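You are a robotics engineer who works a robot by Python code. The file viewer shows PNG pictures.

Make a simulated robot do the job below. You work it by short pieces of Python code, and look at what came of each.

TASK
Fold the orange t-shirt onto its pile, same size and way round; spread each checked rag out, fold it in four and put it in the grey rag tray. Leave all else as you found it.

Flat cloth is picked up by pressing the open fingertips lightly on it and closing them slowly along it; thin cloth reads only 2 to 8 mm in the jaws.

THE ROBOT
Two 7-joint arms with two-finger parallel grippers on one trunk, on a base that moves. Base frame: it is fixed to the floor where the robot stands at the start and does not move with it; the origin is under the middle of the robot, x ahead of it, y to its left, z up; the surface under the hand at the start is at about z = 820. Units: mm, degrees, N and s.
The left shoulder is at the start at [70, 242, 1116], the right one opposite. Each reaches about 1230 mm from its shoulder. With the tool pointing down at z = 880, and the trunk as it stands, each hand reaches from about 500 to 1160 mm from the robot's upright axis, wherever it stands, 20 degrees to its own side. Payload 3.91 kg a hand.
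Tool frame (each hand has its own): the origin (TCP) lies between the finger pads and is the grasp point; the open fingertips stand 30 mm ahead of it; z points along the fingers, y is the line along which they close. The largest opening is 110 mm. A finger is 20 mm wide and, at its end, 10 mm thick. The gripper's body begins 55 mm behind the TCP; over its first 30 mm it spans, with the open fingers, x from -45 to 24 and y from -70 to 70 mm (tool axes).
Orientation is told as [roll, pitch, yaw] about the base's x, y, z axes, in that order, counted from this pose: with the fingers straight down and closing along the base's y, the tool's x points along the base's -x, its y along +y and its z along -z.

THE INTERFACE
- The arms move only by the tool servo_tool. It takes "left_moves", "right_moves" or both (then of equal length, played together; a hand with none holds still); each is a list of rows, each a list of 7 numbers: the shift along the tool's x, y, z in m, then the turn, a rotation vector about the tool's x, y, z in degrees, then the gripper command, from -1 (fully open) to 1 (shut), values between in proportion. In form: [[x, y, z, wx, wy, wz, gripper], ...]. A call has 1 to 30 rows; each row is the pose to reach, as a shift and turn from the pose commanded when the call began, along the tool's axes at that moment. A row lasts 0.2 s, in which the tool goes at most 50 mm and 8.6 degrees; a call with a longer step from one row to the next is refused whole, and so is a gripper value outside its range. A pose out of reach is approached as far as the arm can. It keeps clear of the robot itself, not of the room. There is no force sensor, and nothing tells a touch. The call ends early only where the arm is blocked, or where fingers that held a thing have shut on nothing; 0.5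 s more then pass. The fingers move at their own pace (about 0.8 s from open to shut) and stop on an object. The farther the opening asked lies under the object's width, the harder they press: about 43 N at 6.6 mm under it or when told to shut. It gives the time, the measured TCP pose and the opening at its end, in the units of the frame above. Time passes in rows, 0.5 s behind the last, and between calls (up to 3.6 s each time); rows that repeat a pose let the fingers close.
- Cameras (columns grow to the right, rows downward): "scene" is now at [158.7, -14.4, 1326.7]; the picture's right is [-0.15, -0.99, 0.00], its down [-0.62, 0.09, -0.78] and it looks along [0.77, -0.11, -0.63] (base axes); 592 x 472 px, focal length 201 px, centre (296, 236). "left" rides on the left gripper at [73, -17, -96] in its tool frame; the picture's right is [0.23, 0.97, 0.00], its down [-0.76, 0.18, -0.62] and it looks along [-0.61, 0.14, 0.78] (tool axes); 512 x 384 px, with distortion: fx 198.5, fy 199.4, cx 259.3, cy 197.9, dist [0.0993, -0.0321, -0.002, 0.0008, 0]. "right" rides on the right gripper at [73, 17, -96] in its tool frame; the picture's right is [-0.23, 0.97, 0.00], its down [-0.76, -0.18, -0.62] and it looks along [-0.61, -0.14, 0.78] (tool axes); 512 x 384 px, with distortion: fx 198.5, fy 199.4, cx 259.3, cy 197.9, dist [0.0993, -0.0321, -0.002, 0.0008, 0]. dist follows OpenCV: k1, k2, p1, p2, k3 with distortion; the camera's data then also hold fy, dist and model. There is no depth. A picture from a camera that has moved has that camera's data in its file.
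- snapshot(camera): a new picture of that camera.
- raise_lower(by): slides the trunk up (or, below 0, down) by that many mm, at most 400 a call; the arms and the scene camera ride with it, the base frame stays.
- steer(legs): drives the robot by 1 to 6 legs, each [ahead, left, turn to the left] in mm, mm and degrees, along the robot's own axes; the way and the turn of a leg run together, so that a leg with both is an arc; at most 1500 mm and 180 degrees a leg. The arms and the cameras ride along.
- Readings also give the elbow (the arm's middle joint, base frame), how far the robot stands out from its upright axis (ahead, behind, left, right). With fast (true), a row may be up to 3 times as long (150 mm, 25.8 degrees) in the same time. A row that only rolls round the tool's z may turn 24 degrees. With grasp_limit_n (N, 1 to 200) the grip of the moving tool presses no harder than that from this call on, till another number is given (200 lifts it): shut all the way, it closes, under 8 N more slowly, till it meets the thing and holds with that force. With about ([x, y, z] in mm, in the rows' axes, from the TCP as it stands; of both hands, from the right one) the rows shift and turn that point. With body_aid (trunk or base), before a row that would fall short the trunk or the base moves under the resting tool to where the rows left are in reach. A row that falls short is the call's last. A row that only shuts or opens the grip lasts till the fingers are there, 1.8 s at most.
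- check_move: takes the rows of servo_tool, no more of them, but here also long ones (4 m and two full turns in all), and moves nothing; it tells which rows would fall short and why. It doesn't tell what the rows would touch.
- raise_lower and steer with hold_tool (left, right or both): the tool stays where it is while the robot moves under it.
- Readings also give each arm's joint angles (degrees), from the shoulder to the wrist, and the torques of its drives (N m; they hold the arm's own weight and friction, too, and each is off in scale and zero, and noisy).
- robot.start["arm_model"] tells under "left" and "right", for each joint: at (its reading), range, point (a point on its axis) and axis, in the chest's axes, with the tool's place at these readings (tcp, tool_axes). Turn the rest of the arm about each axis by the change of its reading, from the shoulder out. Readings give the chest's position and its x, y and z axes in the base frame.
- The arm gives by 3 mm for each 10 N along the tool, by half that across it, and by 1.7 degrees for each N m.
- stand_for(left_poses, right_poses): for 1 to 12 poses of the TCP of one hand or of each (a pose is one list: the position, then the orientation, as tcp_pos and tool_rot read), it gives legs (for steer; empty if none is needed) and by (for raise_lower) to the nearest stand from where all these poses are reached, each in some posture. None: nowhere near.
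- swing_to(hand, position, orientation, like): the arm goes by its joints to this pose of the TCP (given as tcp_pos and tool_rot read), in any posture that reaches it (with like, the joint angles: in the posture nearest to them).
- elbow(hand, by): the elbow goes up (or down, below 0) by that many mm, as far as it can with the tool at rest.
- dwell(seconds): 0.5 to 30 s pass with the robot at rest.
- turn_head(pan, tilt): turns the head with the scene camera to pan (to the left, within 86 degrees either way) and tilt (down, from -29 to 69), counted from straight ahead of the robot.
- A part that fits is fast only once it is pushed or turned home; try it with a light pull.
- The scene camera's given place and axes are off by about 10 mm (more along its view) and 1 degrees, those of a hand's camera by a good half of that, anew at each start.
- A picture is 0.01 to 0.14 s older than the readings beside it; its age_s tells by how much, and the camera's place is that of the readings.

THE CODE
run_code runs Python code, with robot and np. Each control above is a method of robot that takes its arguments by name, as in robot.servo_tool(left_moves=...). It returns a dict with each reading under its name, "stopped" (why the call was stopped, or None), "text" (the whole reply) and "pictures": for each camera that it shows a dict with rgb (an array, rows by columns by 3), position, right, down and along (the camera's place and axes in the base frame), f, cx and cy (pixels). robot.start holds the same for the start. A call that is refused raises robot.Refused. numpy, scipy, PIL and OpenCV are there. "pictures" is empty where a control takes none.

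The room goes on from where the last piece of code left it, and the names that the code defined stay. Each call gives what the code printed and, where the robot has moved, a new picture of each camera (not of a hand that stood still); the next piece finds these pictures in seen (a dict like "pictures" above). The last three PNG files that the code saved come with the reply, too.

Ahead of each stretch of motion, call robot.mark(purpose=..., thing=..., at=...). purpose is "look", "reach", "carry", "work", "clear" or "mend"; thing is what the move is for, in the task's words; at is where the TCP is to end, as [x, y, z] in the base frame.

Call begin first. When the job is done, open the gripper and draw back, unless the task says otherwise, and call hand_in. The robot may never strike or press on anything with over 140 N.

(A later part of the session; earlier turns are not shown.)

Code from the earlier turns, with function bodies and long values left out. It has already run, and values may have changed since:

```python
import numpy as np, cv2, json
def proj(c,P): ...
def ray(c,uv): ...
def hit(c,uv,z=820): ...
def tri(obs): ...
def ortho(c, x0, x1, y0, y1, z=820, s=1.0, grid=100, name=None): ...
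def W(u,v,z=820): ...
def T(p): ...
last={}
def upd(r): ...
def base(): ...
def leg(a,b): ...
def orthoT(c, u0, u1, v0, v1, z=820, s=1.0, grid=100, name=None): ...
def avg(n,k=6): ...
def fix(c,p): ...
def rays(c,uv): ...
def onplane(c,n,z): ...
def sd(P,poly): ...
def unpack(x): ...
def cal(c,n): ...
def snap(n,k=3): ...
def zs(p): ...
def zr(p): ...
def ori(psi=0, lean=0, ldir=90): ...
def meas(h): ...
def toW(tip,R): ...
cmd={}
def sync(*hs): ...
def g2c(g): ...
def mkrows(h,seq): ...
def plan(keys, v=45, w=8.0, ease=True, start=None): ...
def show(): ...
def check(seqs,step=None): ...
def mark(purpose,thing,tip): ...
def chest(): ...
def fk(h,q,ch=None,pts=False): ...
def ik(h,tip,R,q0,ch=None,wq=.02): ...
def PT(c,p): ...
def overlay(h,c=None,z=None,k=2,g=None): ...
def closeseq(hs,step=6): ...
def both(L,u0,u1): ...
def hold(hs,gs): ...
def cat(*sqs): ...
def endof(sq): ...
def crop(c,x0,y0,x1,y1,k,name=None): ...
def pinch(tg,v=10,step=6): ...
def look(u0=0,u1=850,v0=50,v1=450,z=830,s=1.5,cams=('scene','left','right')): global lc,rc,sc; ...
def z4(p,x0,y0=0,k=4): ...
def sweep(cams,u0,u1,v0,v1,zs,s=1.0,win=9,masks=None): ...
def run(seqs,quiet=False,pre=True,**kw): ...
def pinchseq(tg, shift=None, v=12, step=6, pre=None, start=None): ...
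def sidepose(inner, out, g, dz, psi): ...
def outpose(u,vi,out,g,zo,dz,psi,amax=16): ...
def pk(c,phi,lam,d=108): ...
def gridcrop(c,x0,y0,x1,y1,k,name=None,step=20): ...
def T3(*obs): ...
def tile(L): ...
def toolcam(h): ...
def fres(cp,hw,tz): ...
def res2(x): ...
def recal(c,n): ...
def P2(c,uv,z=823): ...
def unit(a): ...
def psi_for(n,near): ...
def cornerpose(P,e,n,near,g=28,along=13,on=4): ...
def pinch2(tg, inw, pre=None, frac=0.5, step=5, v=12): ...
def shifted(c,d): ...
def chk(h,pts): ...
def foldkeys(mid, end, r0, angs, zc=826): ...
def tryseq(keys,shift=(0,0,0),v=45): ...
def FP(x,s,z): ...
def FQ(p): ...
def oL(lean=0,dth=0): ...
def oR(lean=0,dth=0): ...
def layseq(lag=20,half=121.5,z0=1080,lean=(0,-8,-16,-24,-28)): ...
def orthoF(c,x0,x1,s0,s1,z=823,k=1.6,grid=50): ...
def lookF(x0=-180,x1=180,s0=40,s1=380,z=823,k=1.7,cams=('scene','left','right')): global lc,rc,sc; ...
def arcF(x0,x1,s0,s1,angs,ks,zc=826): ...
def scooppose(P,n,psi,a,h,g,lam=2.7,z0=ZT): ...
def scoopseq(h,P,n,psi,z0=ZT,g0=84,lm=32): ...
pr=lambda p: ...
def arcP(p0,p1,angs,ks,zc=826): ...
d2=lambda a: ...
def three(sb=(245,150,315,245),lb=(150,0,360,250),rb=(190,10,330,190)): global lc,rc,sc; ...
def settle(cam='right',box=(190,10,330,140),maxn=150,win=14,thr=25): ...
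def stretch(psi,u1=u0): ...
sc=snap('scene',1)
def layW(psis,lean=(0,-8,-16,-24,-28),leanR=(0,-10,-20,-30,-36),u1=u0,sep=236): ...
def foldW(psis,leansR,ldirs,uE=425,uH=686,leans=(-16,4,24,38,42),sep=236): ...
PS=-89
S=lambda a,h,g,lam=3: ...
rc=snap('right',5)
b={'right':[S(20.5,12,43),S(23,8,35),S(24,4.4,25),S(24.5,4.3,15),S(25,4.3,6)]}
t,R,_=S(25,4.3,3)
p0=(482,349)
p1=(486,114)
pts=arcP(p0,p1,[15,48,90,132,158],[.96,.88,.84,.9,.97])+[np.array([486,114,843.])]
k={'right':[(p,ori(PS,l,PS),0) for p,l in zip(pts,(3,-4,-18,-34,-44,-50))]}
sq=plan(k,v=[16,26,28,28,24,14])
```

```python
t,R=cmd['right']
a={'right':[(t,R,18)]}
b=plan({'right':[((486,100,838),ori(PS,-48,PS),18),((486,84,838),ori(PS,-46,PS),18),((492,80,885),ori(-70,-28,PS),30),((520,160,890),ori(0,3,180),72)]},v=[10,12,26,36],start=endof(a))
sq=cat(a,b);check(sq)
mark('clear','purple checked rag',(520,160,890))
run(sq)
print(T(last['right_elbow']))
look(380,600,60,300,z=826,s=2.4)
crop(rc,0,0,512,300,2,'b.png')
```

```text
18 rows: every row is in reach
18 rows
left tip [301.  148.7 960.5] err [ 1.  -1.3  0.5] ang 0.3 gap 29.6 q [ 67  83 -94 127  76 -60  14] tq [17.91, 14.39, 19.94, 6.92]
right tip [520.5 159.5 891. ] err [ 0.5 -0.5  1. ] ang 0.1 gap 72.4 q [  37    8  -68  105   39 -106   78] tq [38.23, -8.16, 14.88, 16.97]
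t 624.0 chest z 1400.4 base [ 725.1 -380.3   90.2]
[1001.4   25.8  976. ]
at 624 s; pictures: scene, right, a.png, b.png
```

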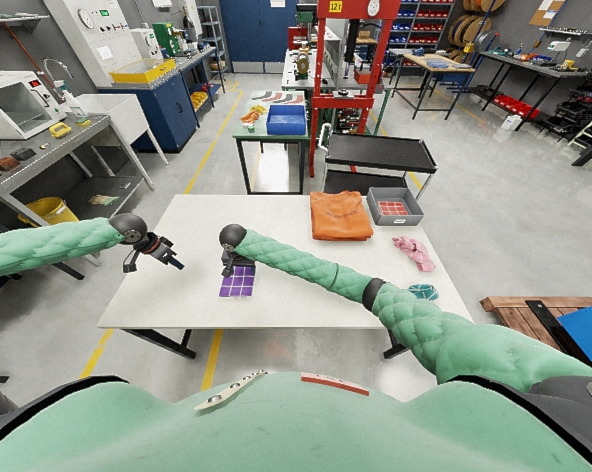

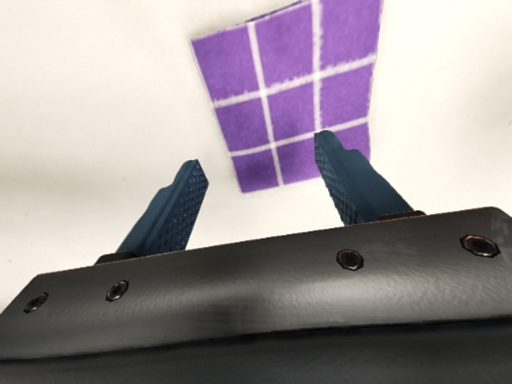

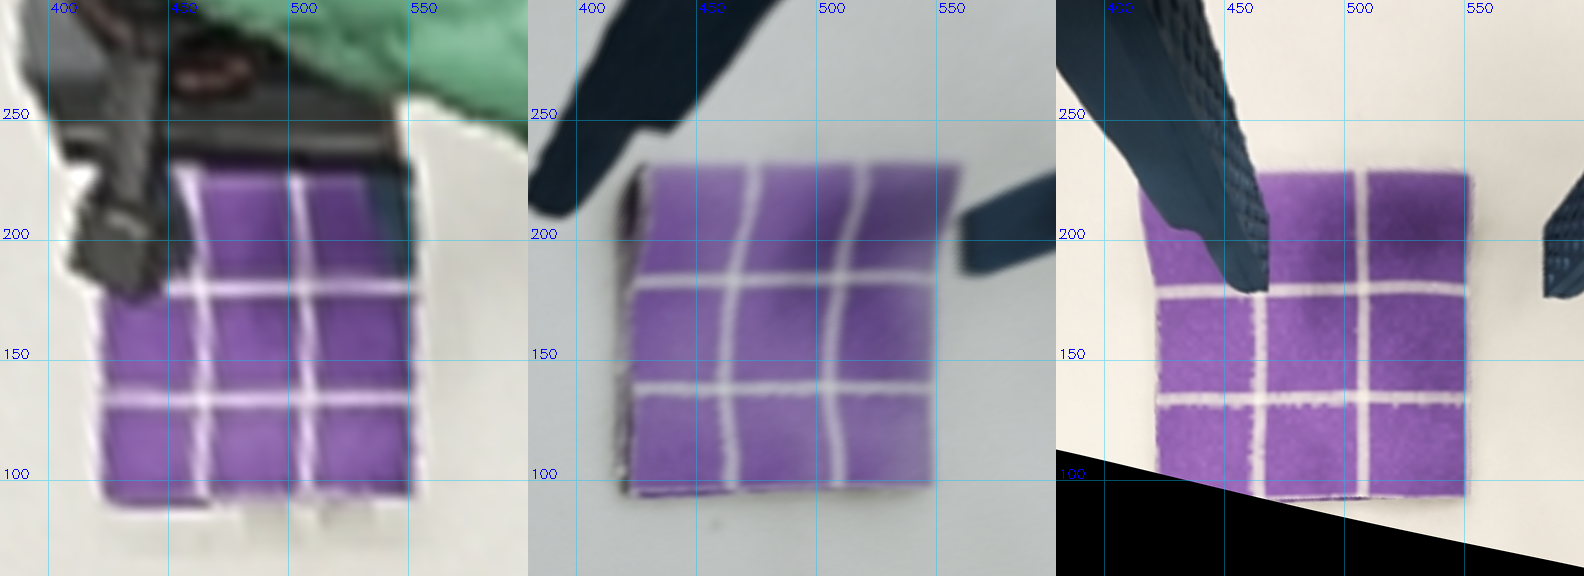

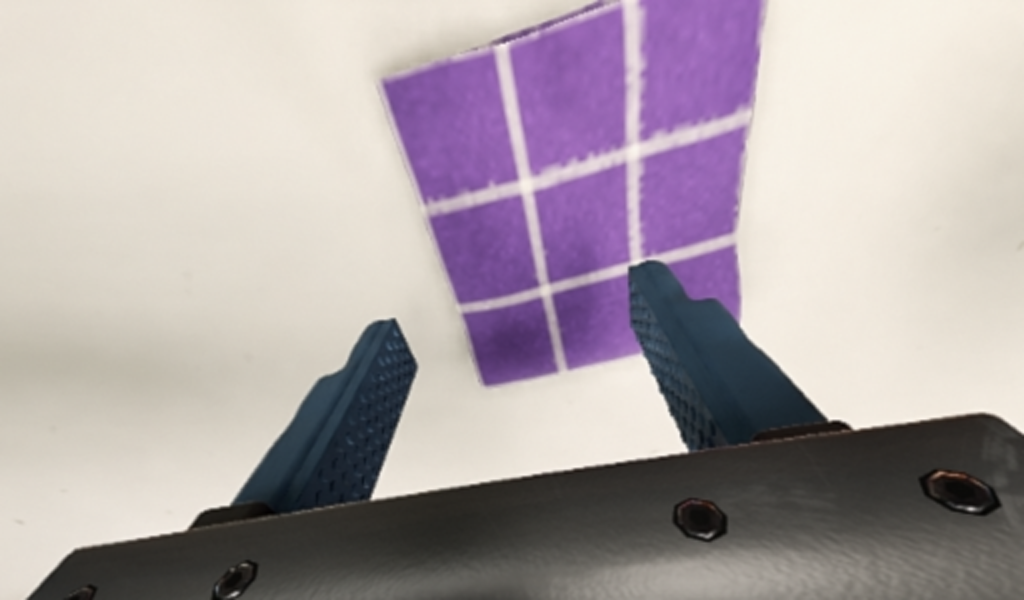

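```python
P=np.array([550.3,159,0]);n=d2(180);PS=0
S=lambda a,h,g,lam=3: scooppose(P,n,PS,a,h,g,lam)
mark('reach','purple checked rag',S(-7,-1.2,72)[0])
upd(robot.elbow(hand='right',by=330));print(T(last['right_elbow']))
a=plan({'right':[S(-7,8,72),S(-7,-1.2,72)]},v=[24,6])
b={'right':[S(*x) for x in [(-2,-1.2,67),(3,-1.2,62),(7,-1,58),(11,1.2,54),(15,4.5,50),(19,9,46),(23,13,42),(26,14.5,39)]]}
run(cat(a,b))
rc=snap('right',5)
crop(rc,130,20,400,260,4,'a.png');orthoT(rc,390,580,70,260,z=826,s=4,grid=25,name='b.png')
```

```text
[ 995.9  224.1 1304. ]
14 rows
left tip [300.7 148.8 960.6] err [ 0.7 -1.2  0.6] ang 0.3 gap 29.6 q [ 67  83 -94 127  76 -60  15] tq [17.67, 13.91, 19.52, 7.16]
right tip [504.8 159.1 837.2] err [-0.1  0.1  0.7] ang 0.1 gap 38.4 q [  77    5 -115  100   70  -64  103] tq [48.78, -1.66, 20.52, 8.5]
t 630.1 chest z 1400.5 base [ 725.1 -380.2   90.2]
at 630 s; pictures: scene, right, a.png, b.png
```

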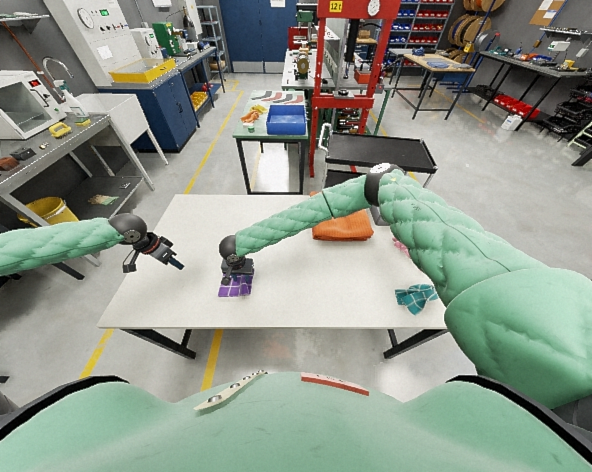

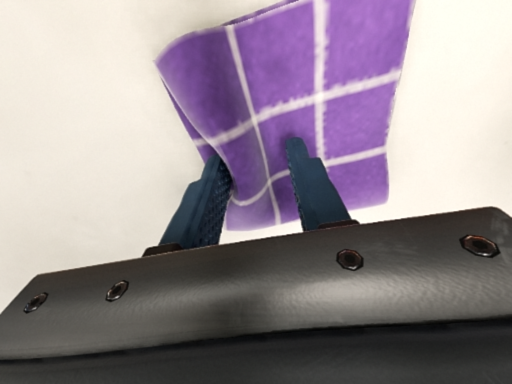

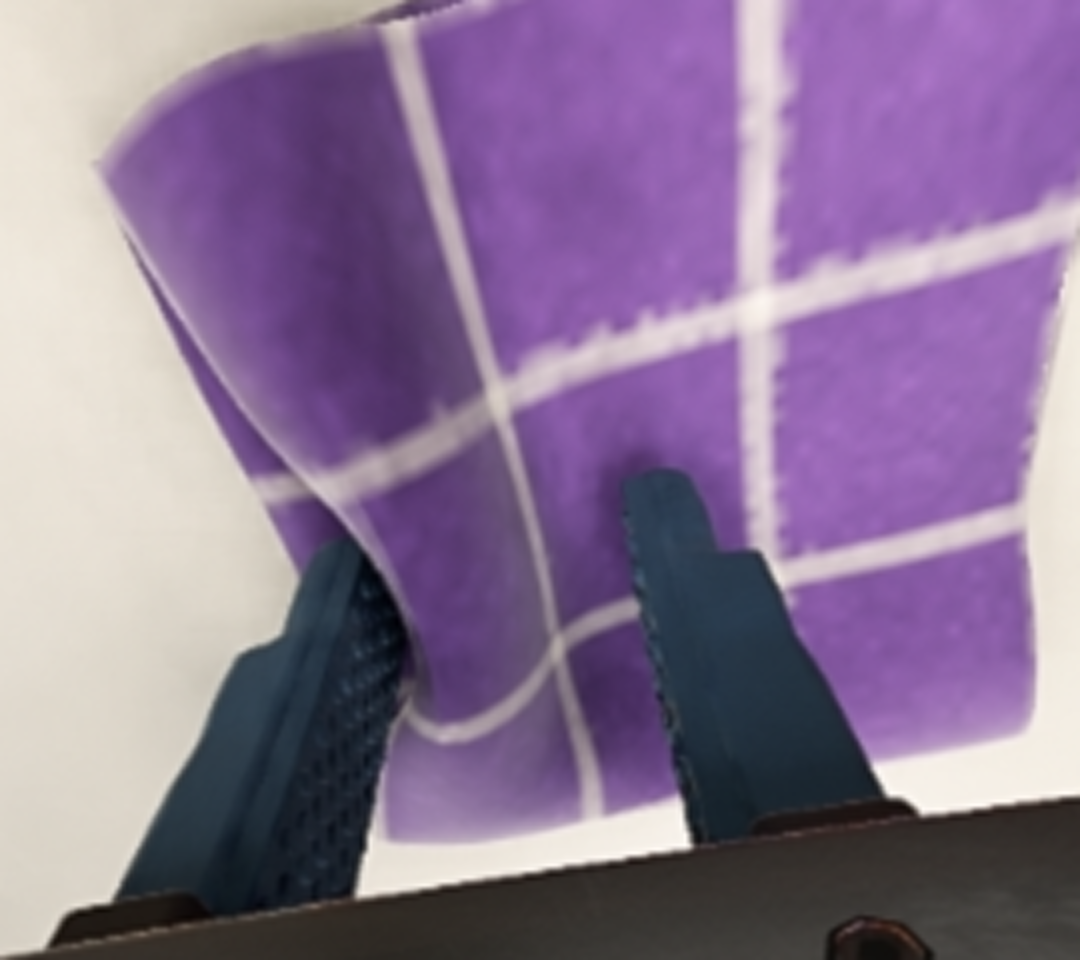

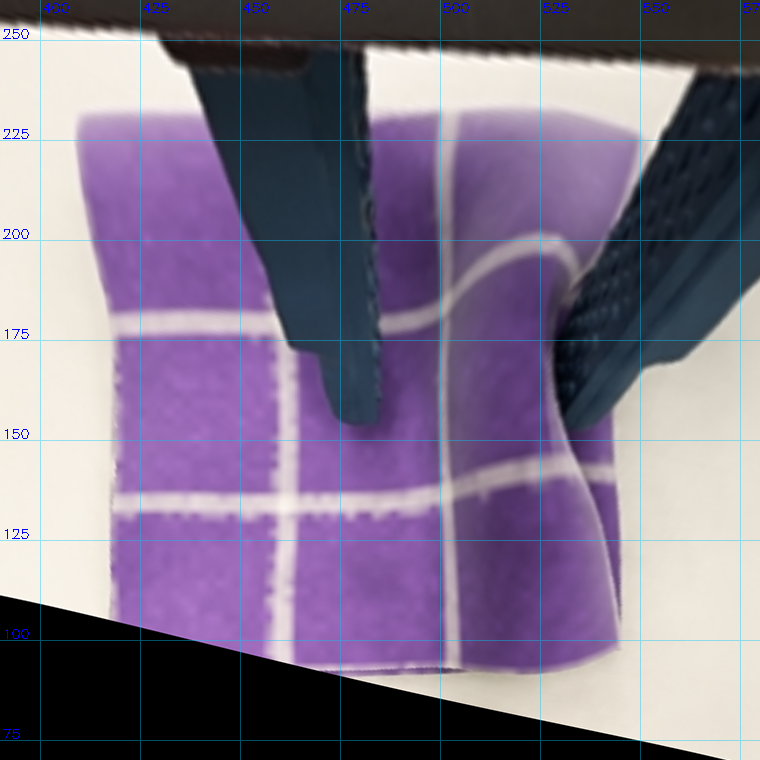

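```python
mark('mend','purple checked rag',S(-1,5,98,4)[0])
run({'right':[S(24,11,48,3.3),S(18,7,62,3.6),S(10,5.5,78,4),S(2,5,92,4),S(-1,4,98,4)]})
rc=snap('right',5)
crop(rc,130,20,400,260,4,'a.png');orthoT(rc,390,580,70,260,z=826,s=4,grid=25,name='b.png')
```

```text
5 rows
left tip [300.9 148.8 960.6] err [ 0.9 -1.2  0.6] ang 0.3 gap 29.6 q [ 67  83 -94 127  76 -60  15] tq [17.64, 14.09, 19.44, 6.1]
right tip [503.  159.3 828.8] err [0.5 0.3 0.4] ang 0.1 gap 98.0 q [  77    5 -116  100   69  -63  103] tq [49.09, -2.3, 20.8, 8.17]
t 631.3 chest z 1400.7 base [ 725.1 -380.3   90.2]
at 631 s; pictures: scene, right, a.png, b.png
```

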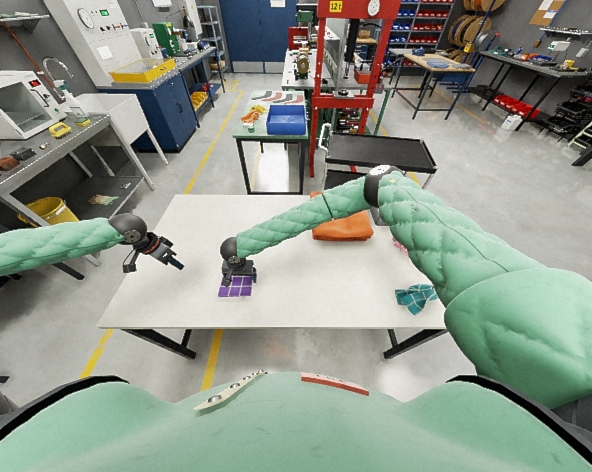

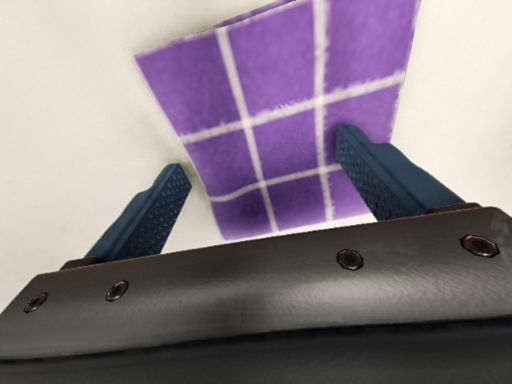

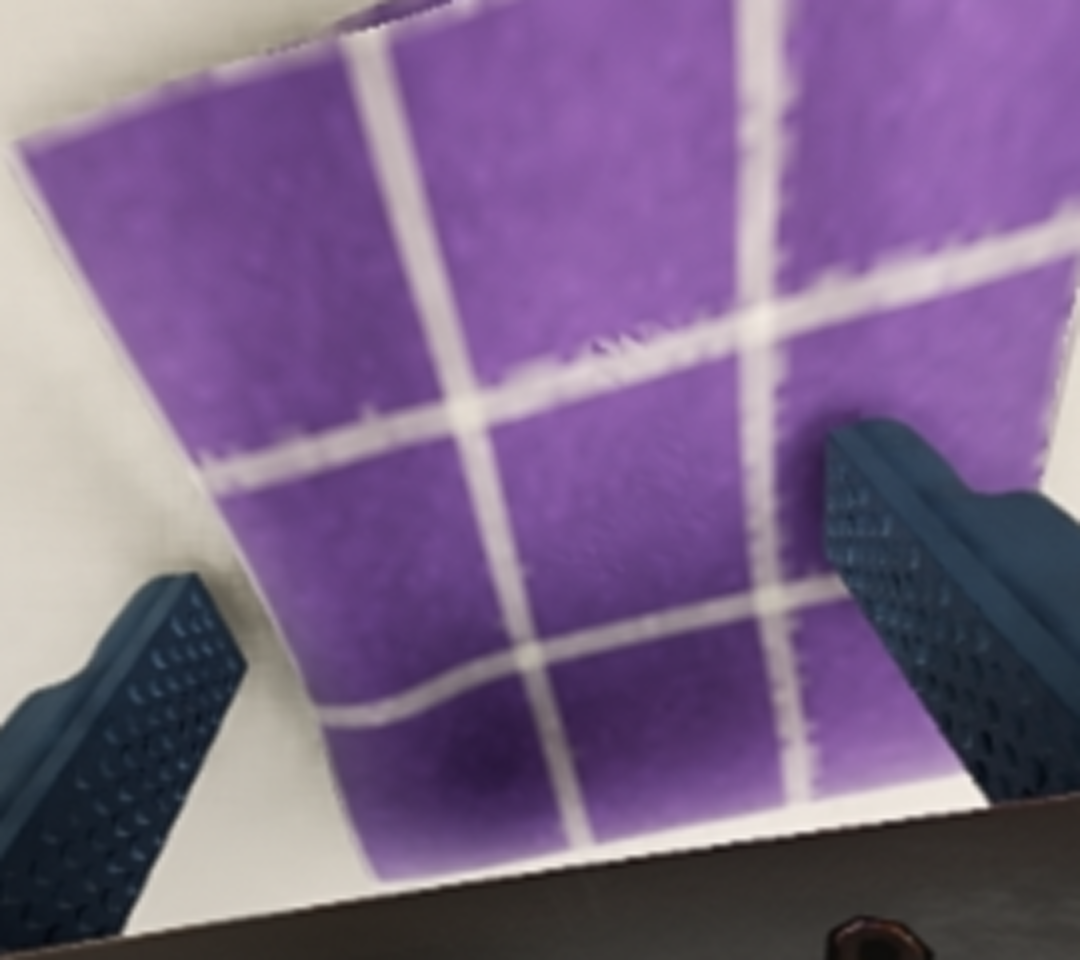

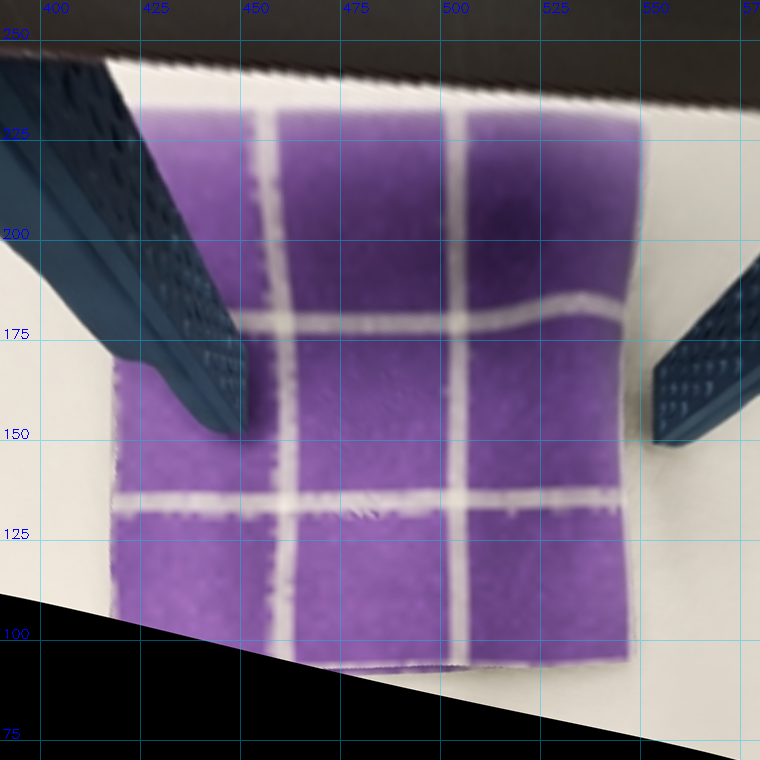

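```python
run({'right':[S(-1,0,108,3.3),S(-1,-2.6,108,3.3),S(3,-2.6,108,3.3),S(7,-2.6,108,3.3),S(10,-2.6,108,3.3)]})
rc=snap('right',5)
crop(rc,130,60,290,260,5,'a.png');orthoT(rc,390,580,70,260,z=826,s=4,grid=25,name='b.png')
```

```text
5 rows
left tip [300.5 148.7 960.5] err [ 0.5 -1.3  0.5] ang 0.3 gap 29.6 q [ 67  83 -94 127  76 -60  15] tq [17.0, 13.39, 20.35, 7.04]
right tip [486.8 159.3 823. ] err [0.4 0.3 1.5] ang 0.1 gap 108.0 q [  76    3 -116   98   70  -63  103] tq [48.02, -3.16, 20.65, 7.79]
t 632.6 chest z 1400.7 base [ 725.1 -380.2   90.2]
at 633 s; pictures: scene, right, a.png, b.png
```

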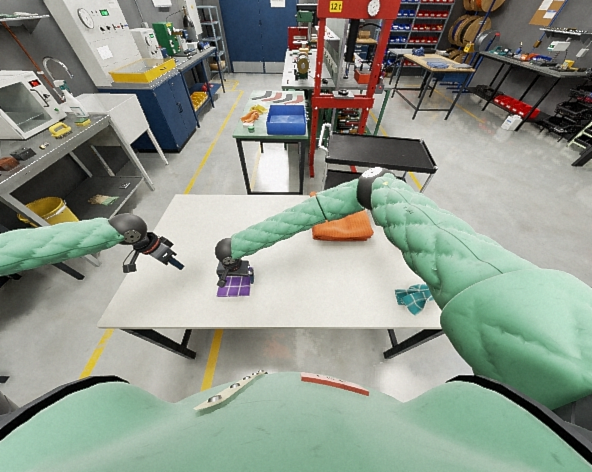

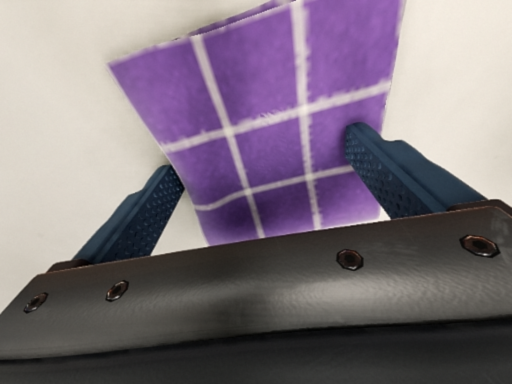

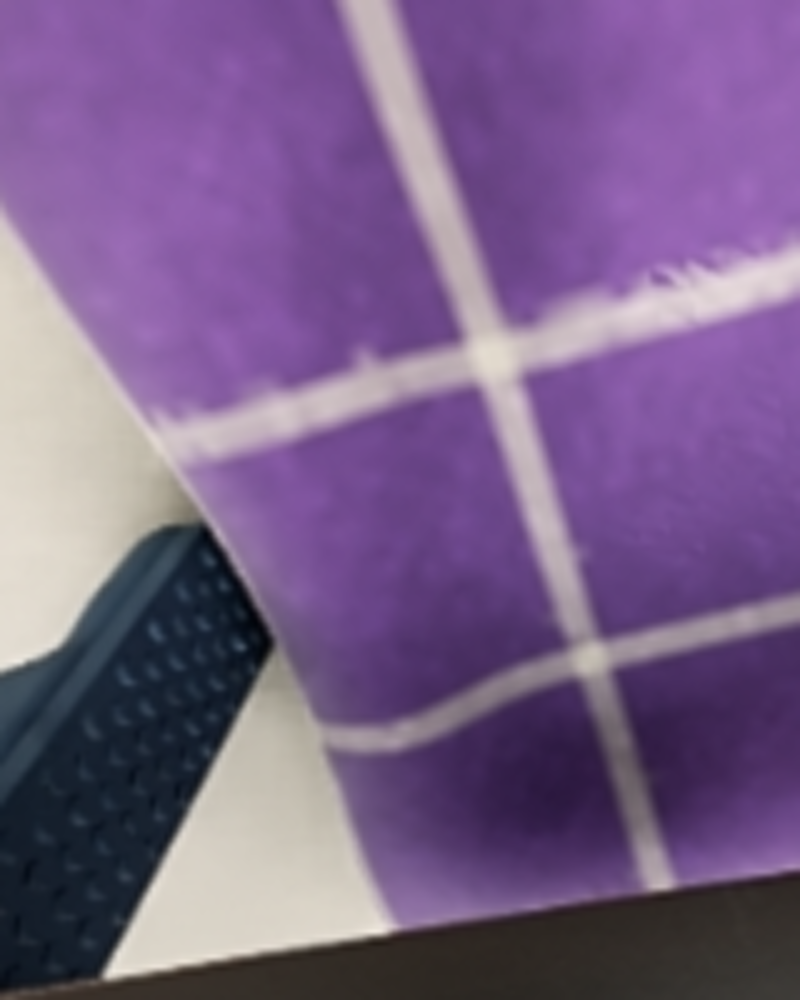

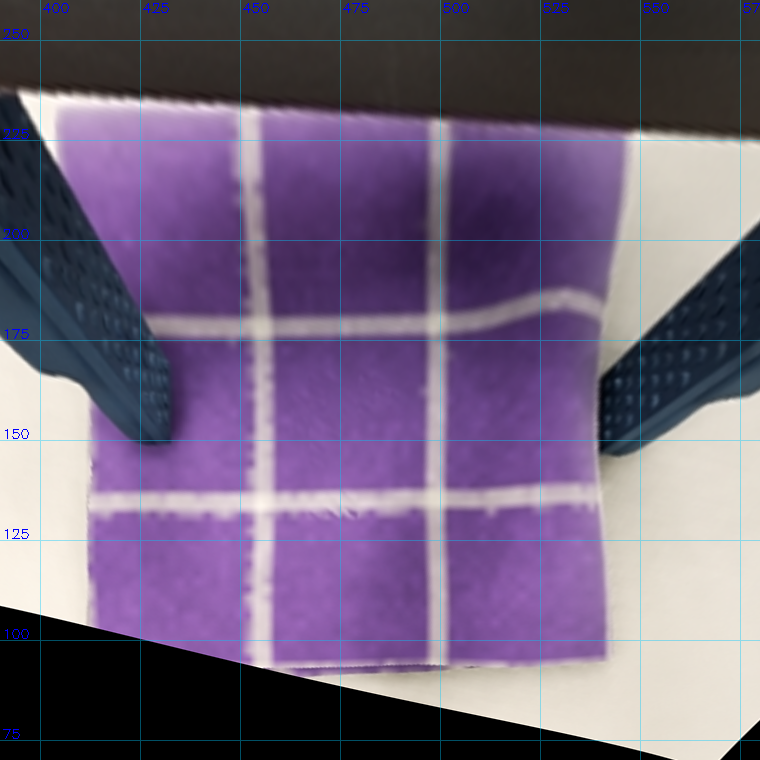

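```python
run({'right':[S(*x,3.3) for x in [(14,-2.3,108),(18,-.8,100),(22,1.5,90),(26,5,78),(30,9,66),(33.5,12.5,56),(36,14,48)]]})
rc=snap('right',5)
crop(rc,130,20,400,260,4,'a.png');orthoT(rc,370,560,70,260,z=826,s=4,grid=25,name='b.png')
```

```text
7 rows
left tip [300.5 148.7 960.4] err [ 0.5 -1.3  0.4] ang 0.3 gap 29.6 q [ 67  83 -94 127  76 -60  15] tq [17.73, 14.09, 19.85, 7.03]
right tip [490.5 159.2 836.9] err [0.2 0.2 0.6] ang 0.1 gap 47.6 q [  77    3 -115   99   71  -64  103] tq [49.41, -2.18, 20.53, 8.64]
t 634.7 chest z 1401.6 base [ 725.1 -380.3   90.2]
at 635 s; pictures: scene, right, a.png, b.png
```

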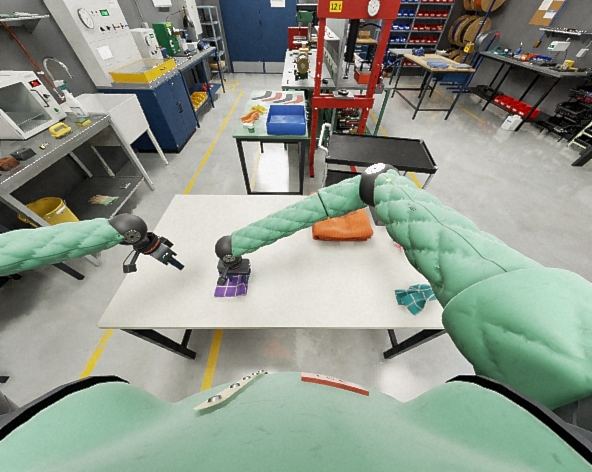

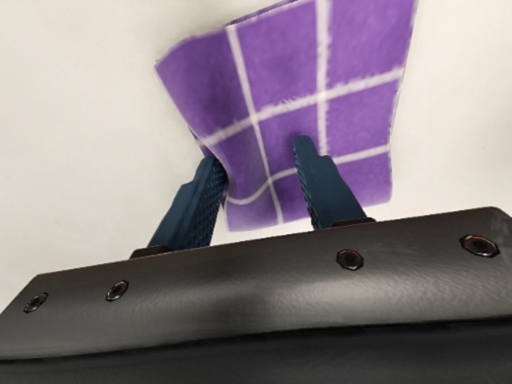

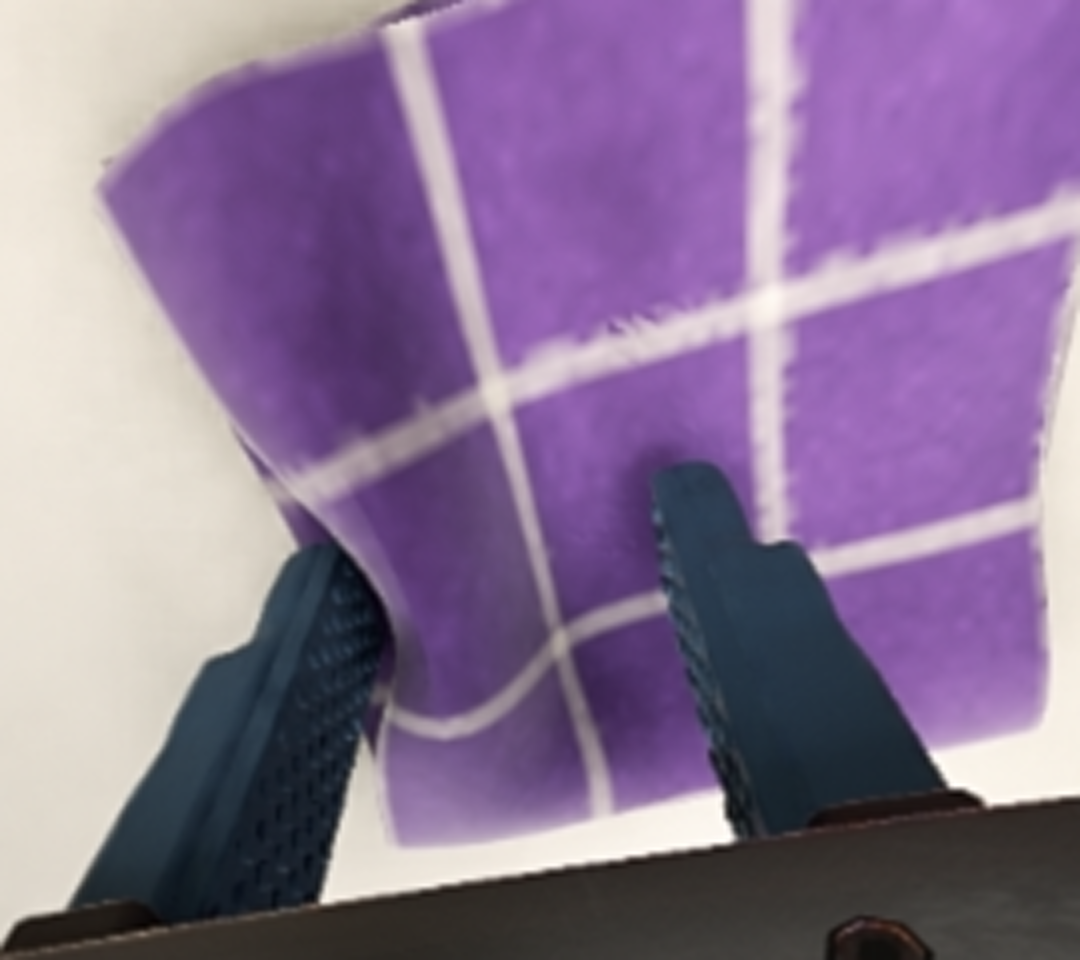

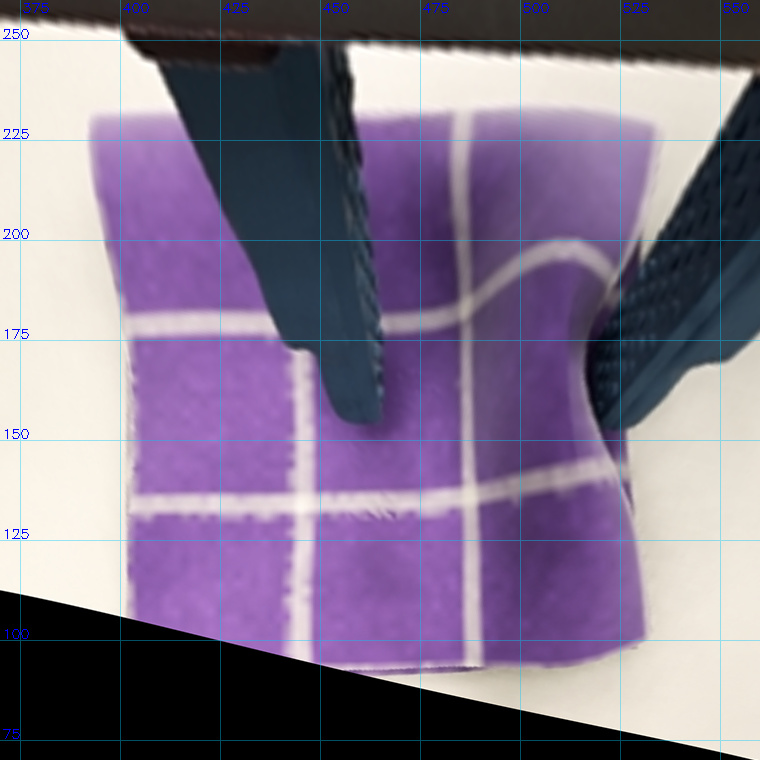

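```python
back=[S(30,14,58,3.3),S(20,16,70,3.3)]
P=np.array([465,222.,0]);n=d2(-90);PS=90
mark('mend','purple checked rag',S(-8,3,84)[0])
a={'right':back}
b=plan({'right':[((492,168,862),ori(25,3,205),84),(S(-9,30,84)[0],ori(75,3,255),84),S(-8,3,84)]},v=[20,25,12],start=endof(a))
run(cat(a,b))
rc=snap('right',5)
crop(rc,100,0,420,260,3,'a.png');orthoT(rc,370,560,70,260,z=826,s=4,grid=25,name='b.png')
```

```text
15 rows
left tip [300.6 148.6 960.6] err [ 0.6 -1.4  0.6] ang 0.3 gap 29.6 q [ 68  83 -96 127  76 -60  15] tq [17.27, 12.69, 19.52, 6.41]
right tip [464.7 188.3 826.9] err [-0.3  0.2  0.7] ang 0.3 gap 84.4 q [  81   -3 -119   90   82  -61    7] tq [50.62, -2.04, 20.48, 6.06]
t 638.1 chest z 1400.8 base [ 725.1 -380.2   90.2]
at 638 s; pictures: scene, right, a.png, b.png
```

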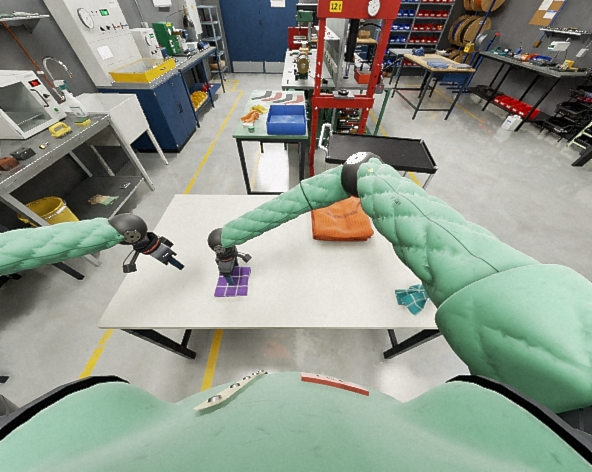

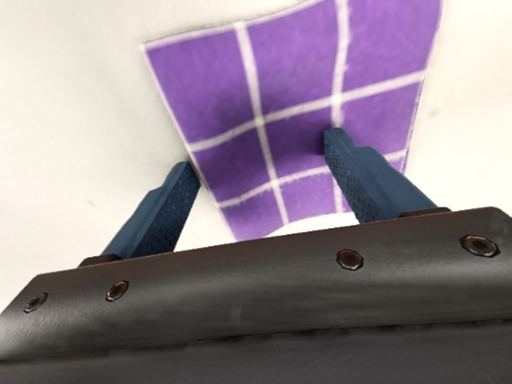

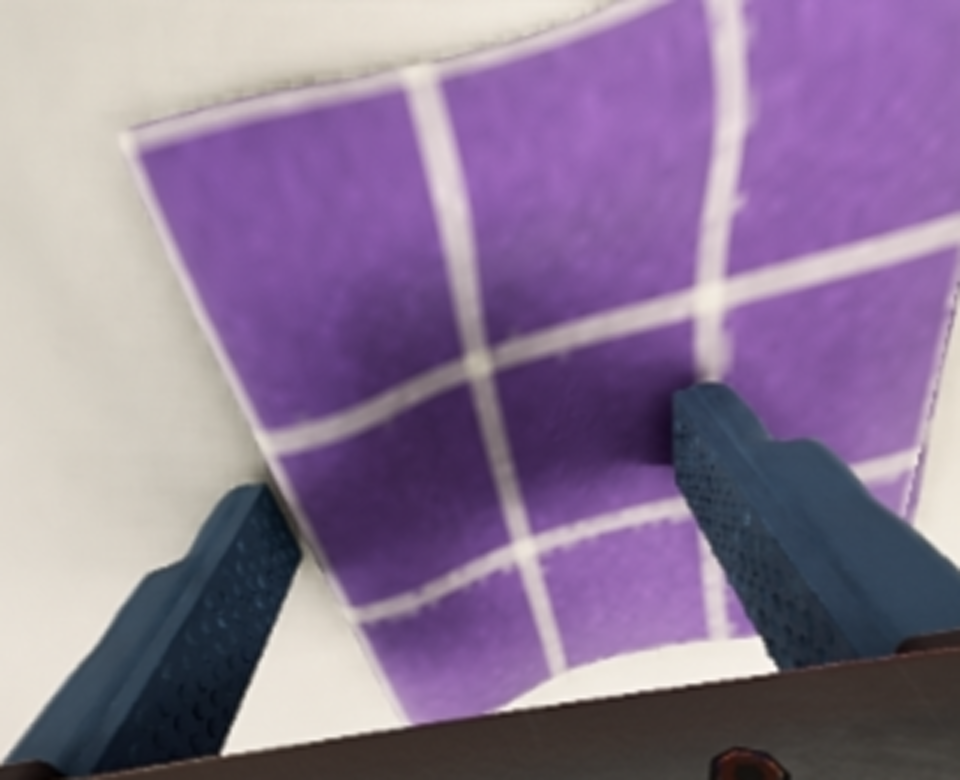

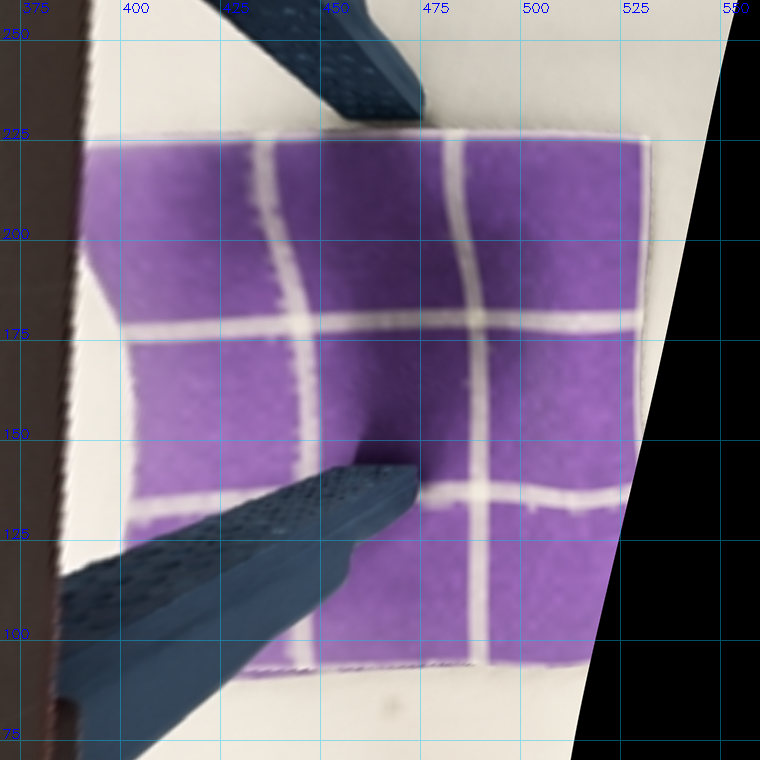

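```python
P=np.array([466,224.,0])
run({'right':[S(*x) for x in [(-2,3,79),(2,4.5,74),(6,7.5,68),(10,11.5,62),(14,15,56),(18,18,50),(22,20,44)]]})
rc=snap('right',5)
crop(rc,100,0,420,260,3,'a.png');orthoT(rc,370,560,50,240,z=826,s=4,grid=25,name='b.png');lc=snap('left',5);crop(lc,100,60,260,200,6,'c.png')
```

```text
7 rows
left tip [300.9 148.8 960.7] err [ 0.9 -1.2  0.7] ang 0.3 gap 29.6 q [ 69  83 -95 127  76 -60  15] tq [17.11, 13.24, 19.59, 6.17]
right tip [466.4 180.2 843.2] err [0.4 0.1 1.1] ang 0.2 gap 44.0 q [  82   -2 -119   93   83  -61    8] tq [50.93, -1.42, 20.52, 5.75]
t 639.8 chest z 1399.5 base [ 725.1 -380.2   90.2]
at 640 s; pictures: scene, right, a.png, b.png, c.png
```

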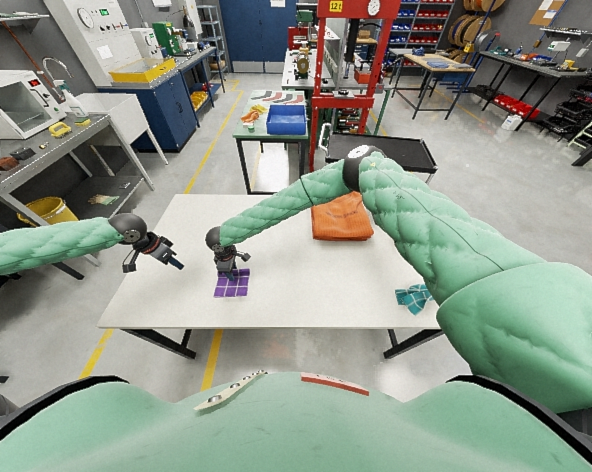

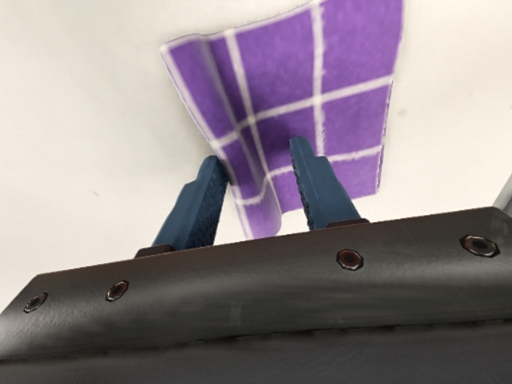

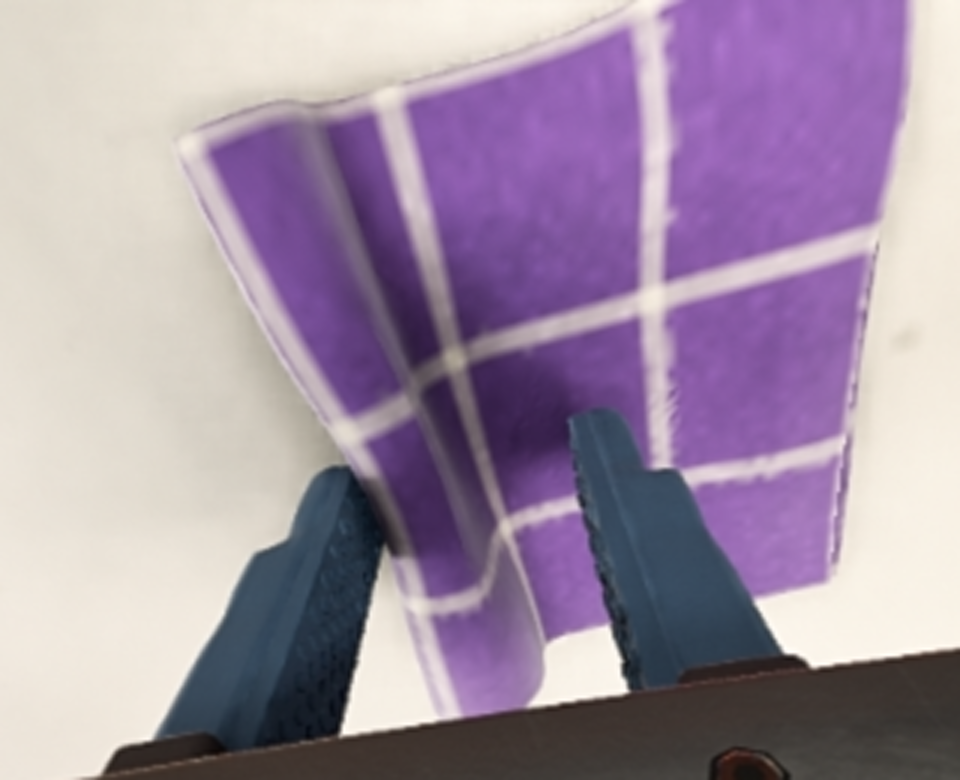

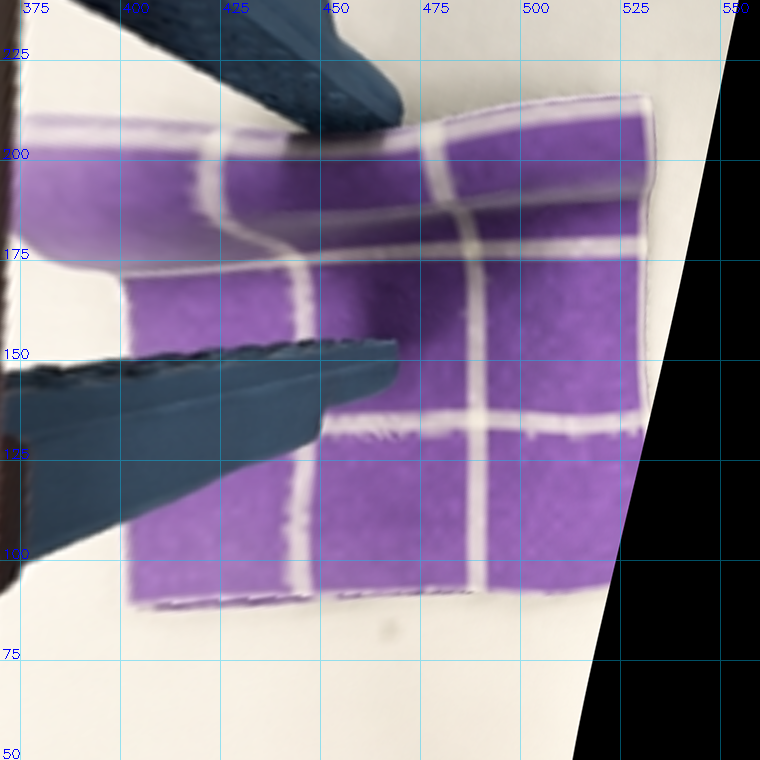

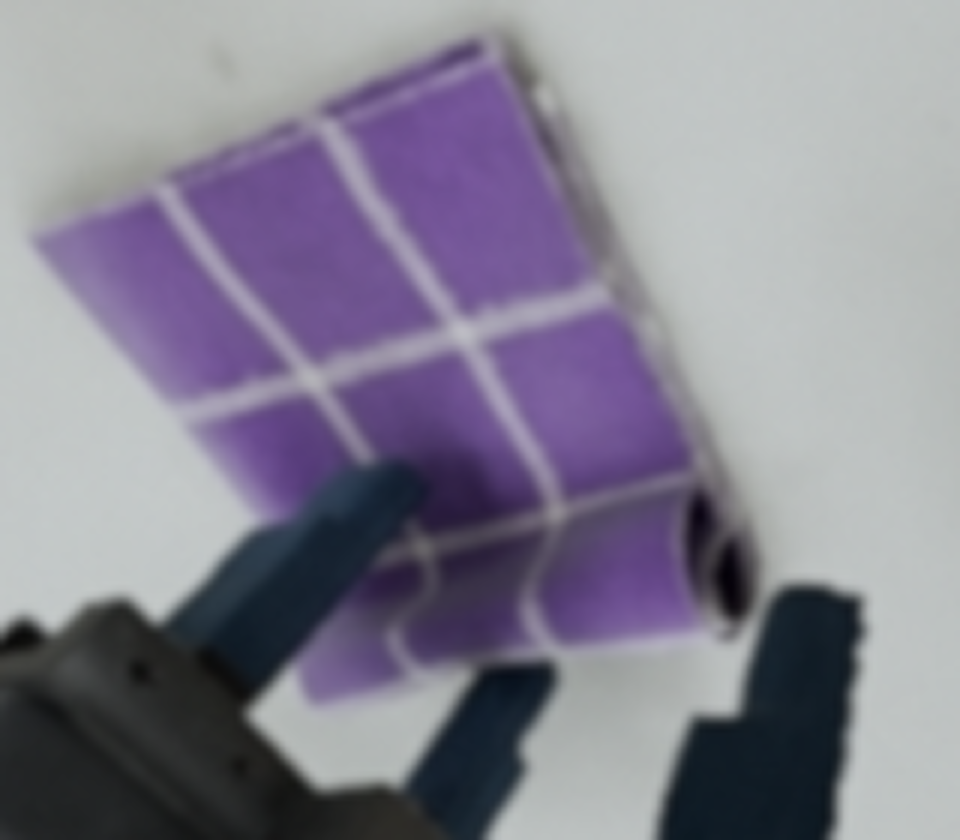

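```python
b={'right':[S(23,15,42),S(25,11,36),S(27,9.5,28),S(29,9.5,17),S(30,9.5,6)]}
t,R,_=S(30,9.5,4.5);b['right']+=[(t,R,0),(t,R,0)]
run(b)
rc=snap('right',5)
crop(rc,100,0,420,260,3,'a.png');lc=snap('left',5);crop(lc,100,60,260,200,6,'c.png')
```

```text
7 rows
left tip [300.7 148.8 960.6] err [ 0.7 -1.2  0.6] ang 0.3 gap 29.6 q [ 69  83 -95 127  76 -60  15] tq [17.17, 12.73, 20.23, 6.37]
right tip [466.6 191.2 831.8] err [ 0.6 -0.5  1.2] ang 0.4 gap 3.2 q [  81   -2 -119   91   83  -61    6] tq [50.35, -2.24, 19.74, 5.82]
t 642.1 chest z 1399.5 base [ 725.1 -380.2   90.2]
at 642 s; pictures: scene, right, a.png, c.png
```

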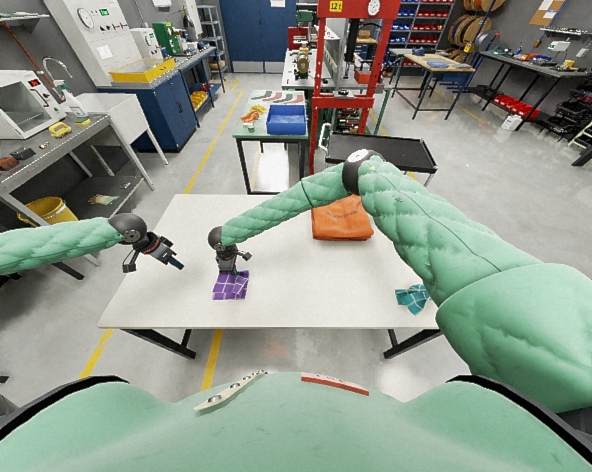

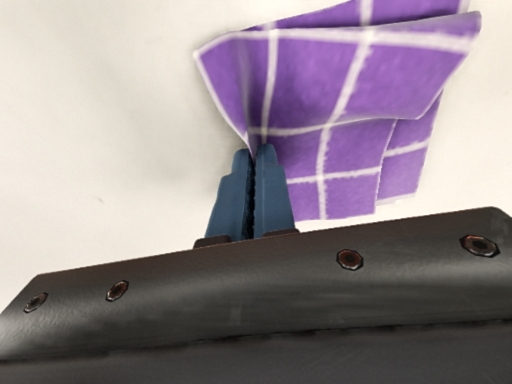

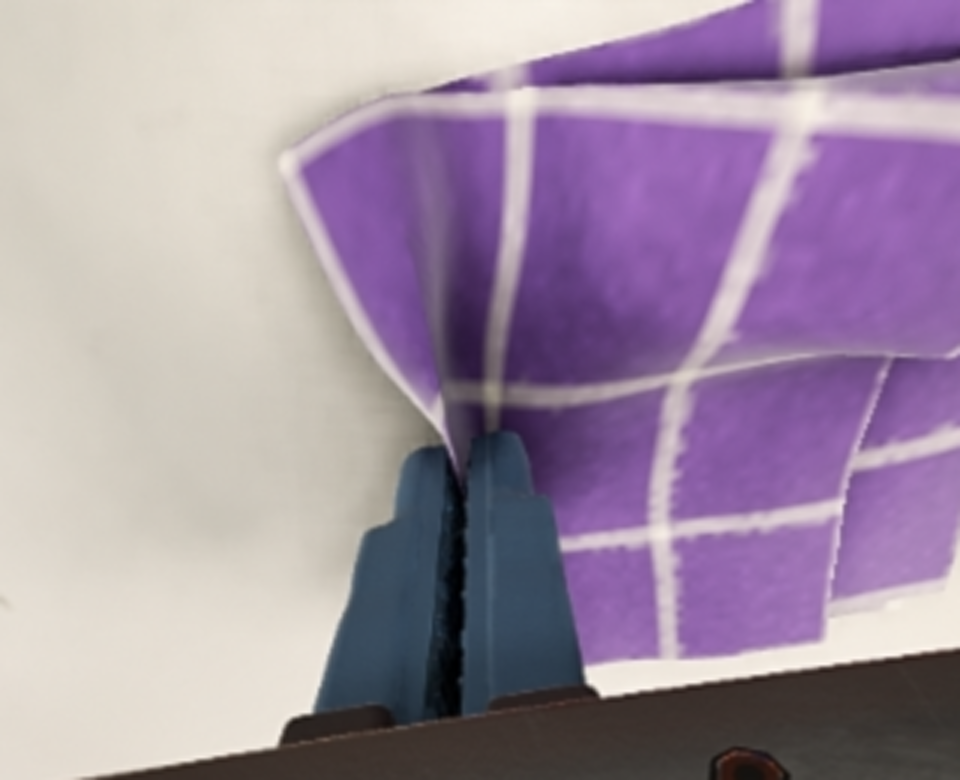

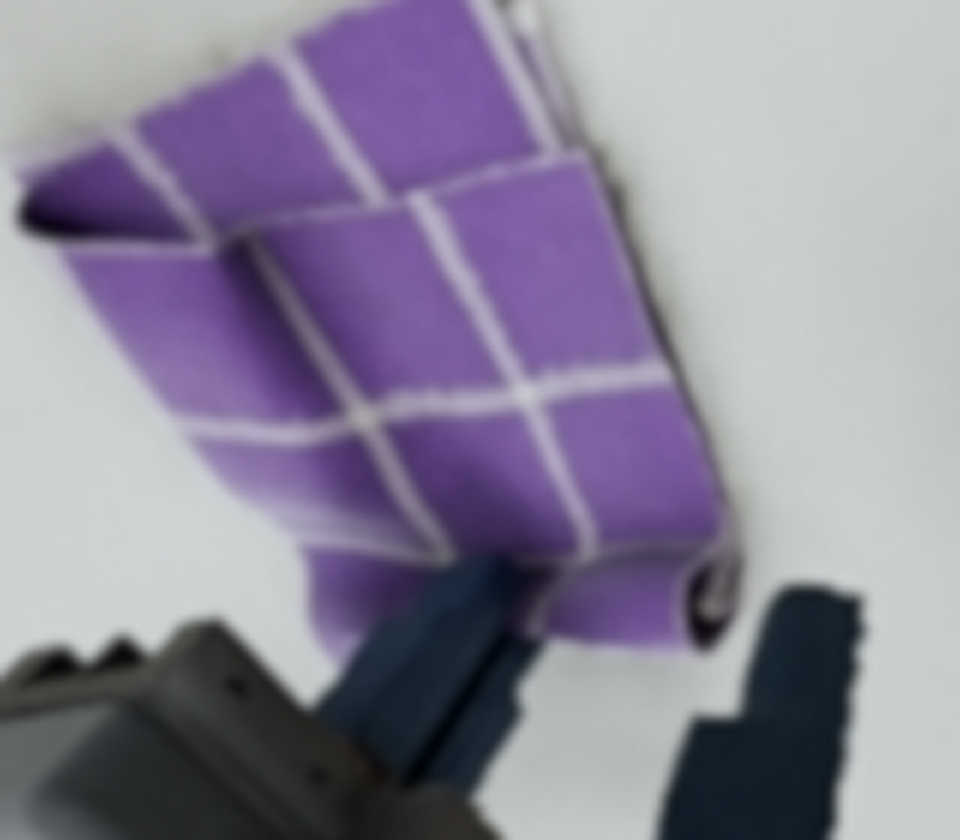

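```python
look(370,570,40,260,z=826,s=2.8)
crop(lc,110,30,250,190,6,'c.png');crop(sc,205,255,265,310,16,'b.png')
```

```text
at 642 s; pictures: a.png, c.png, b.png
```

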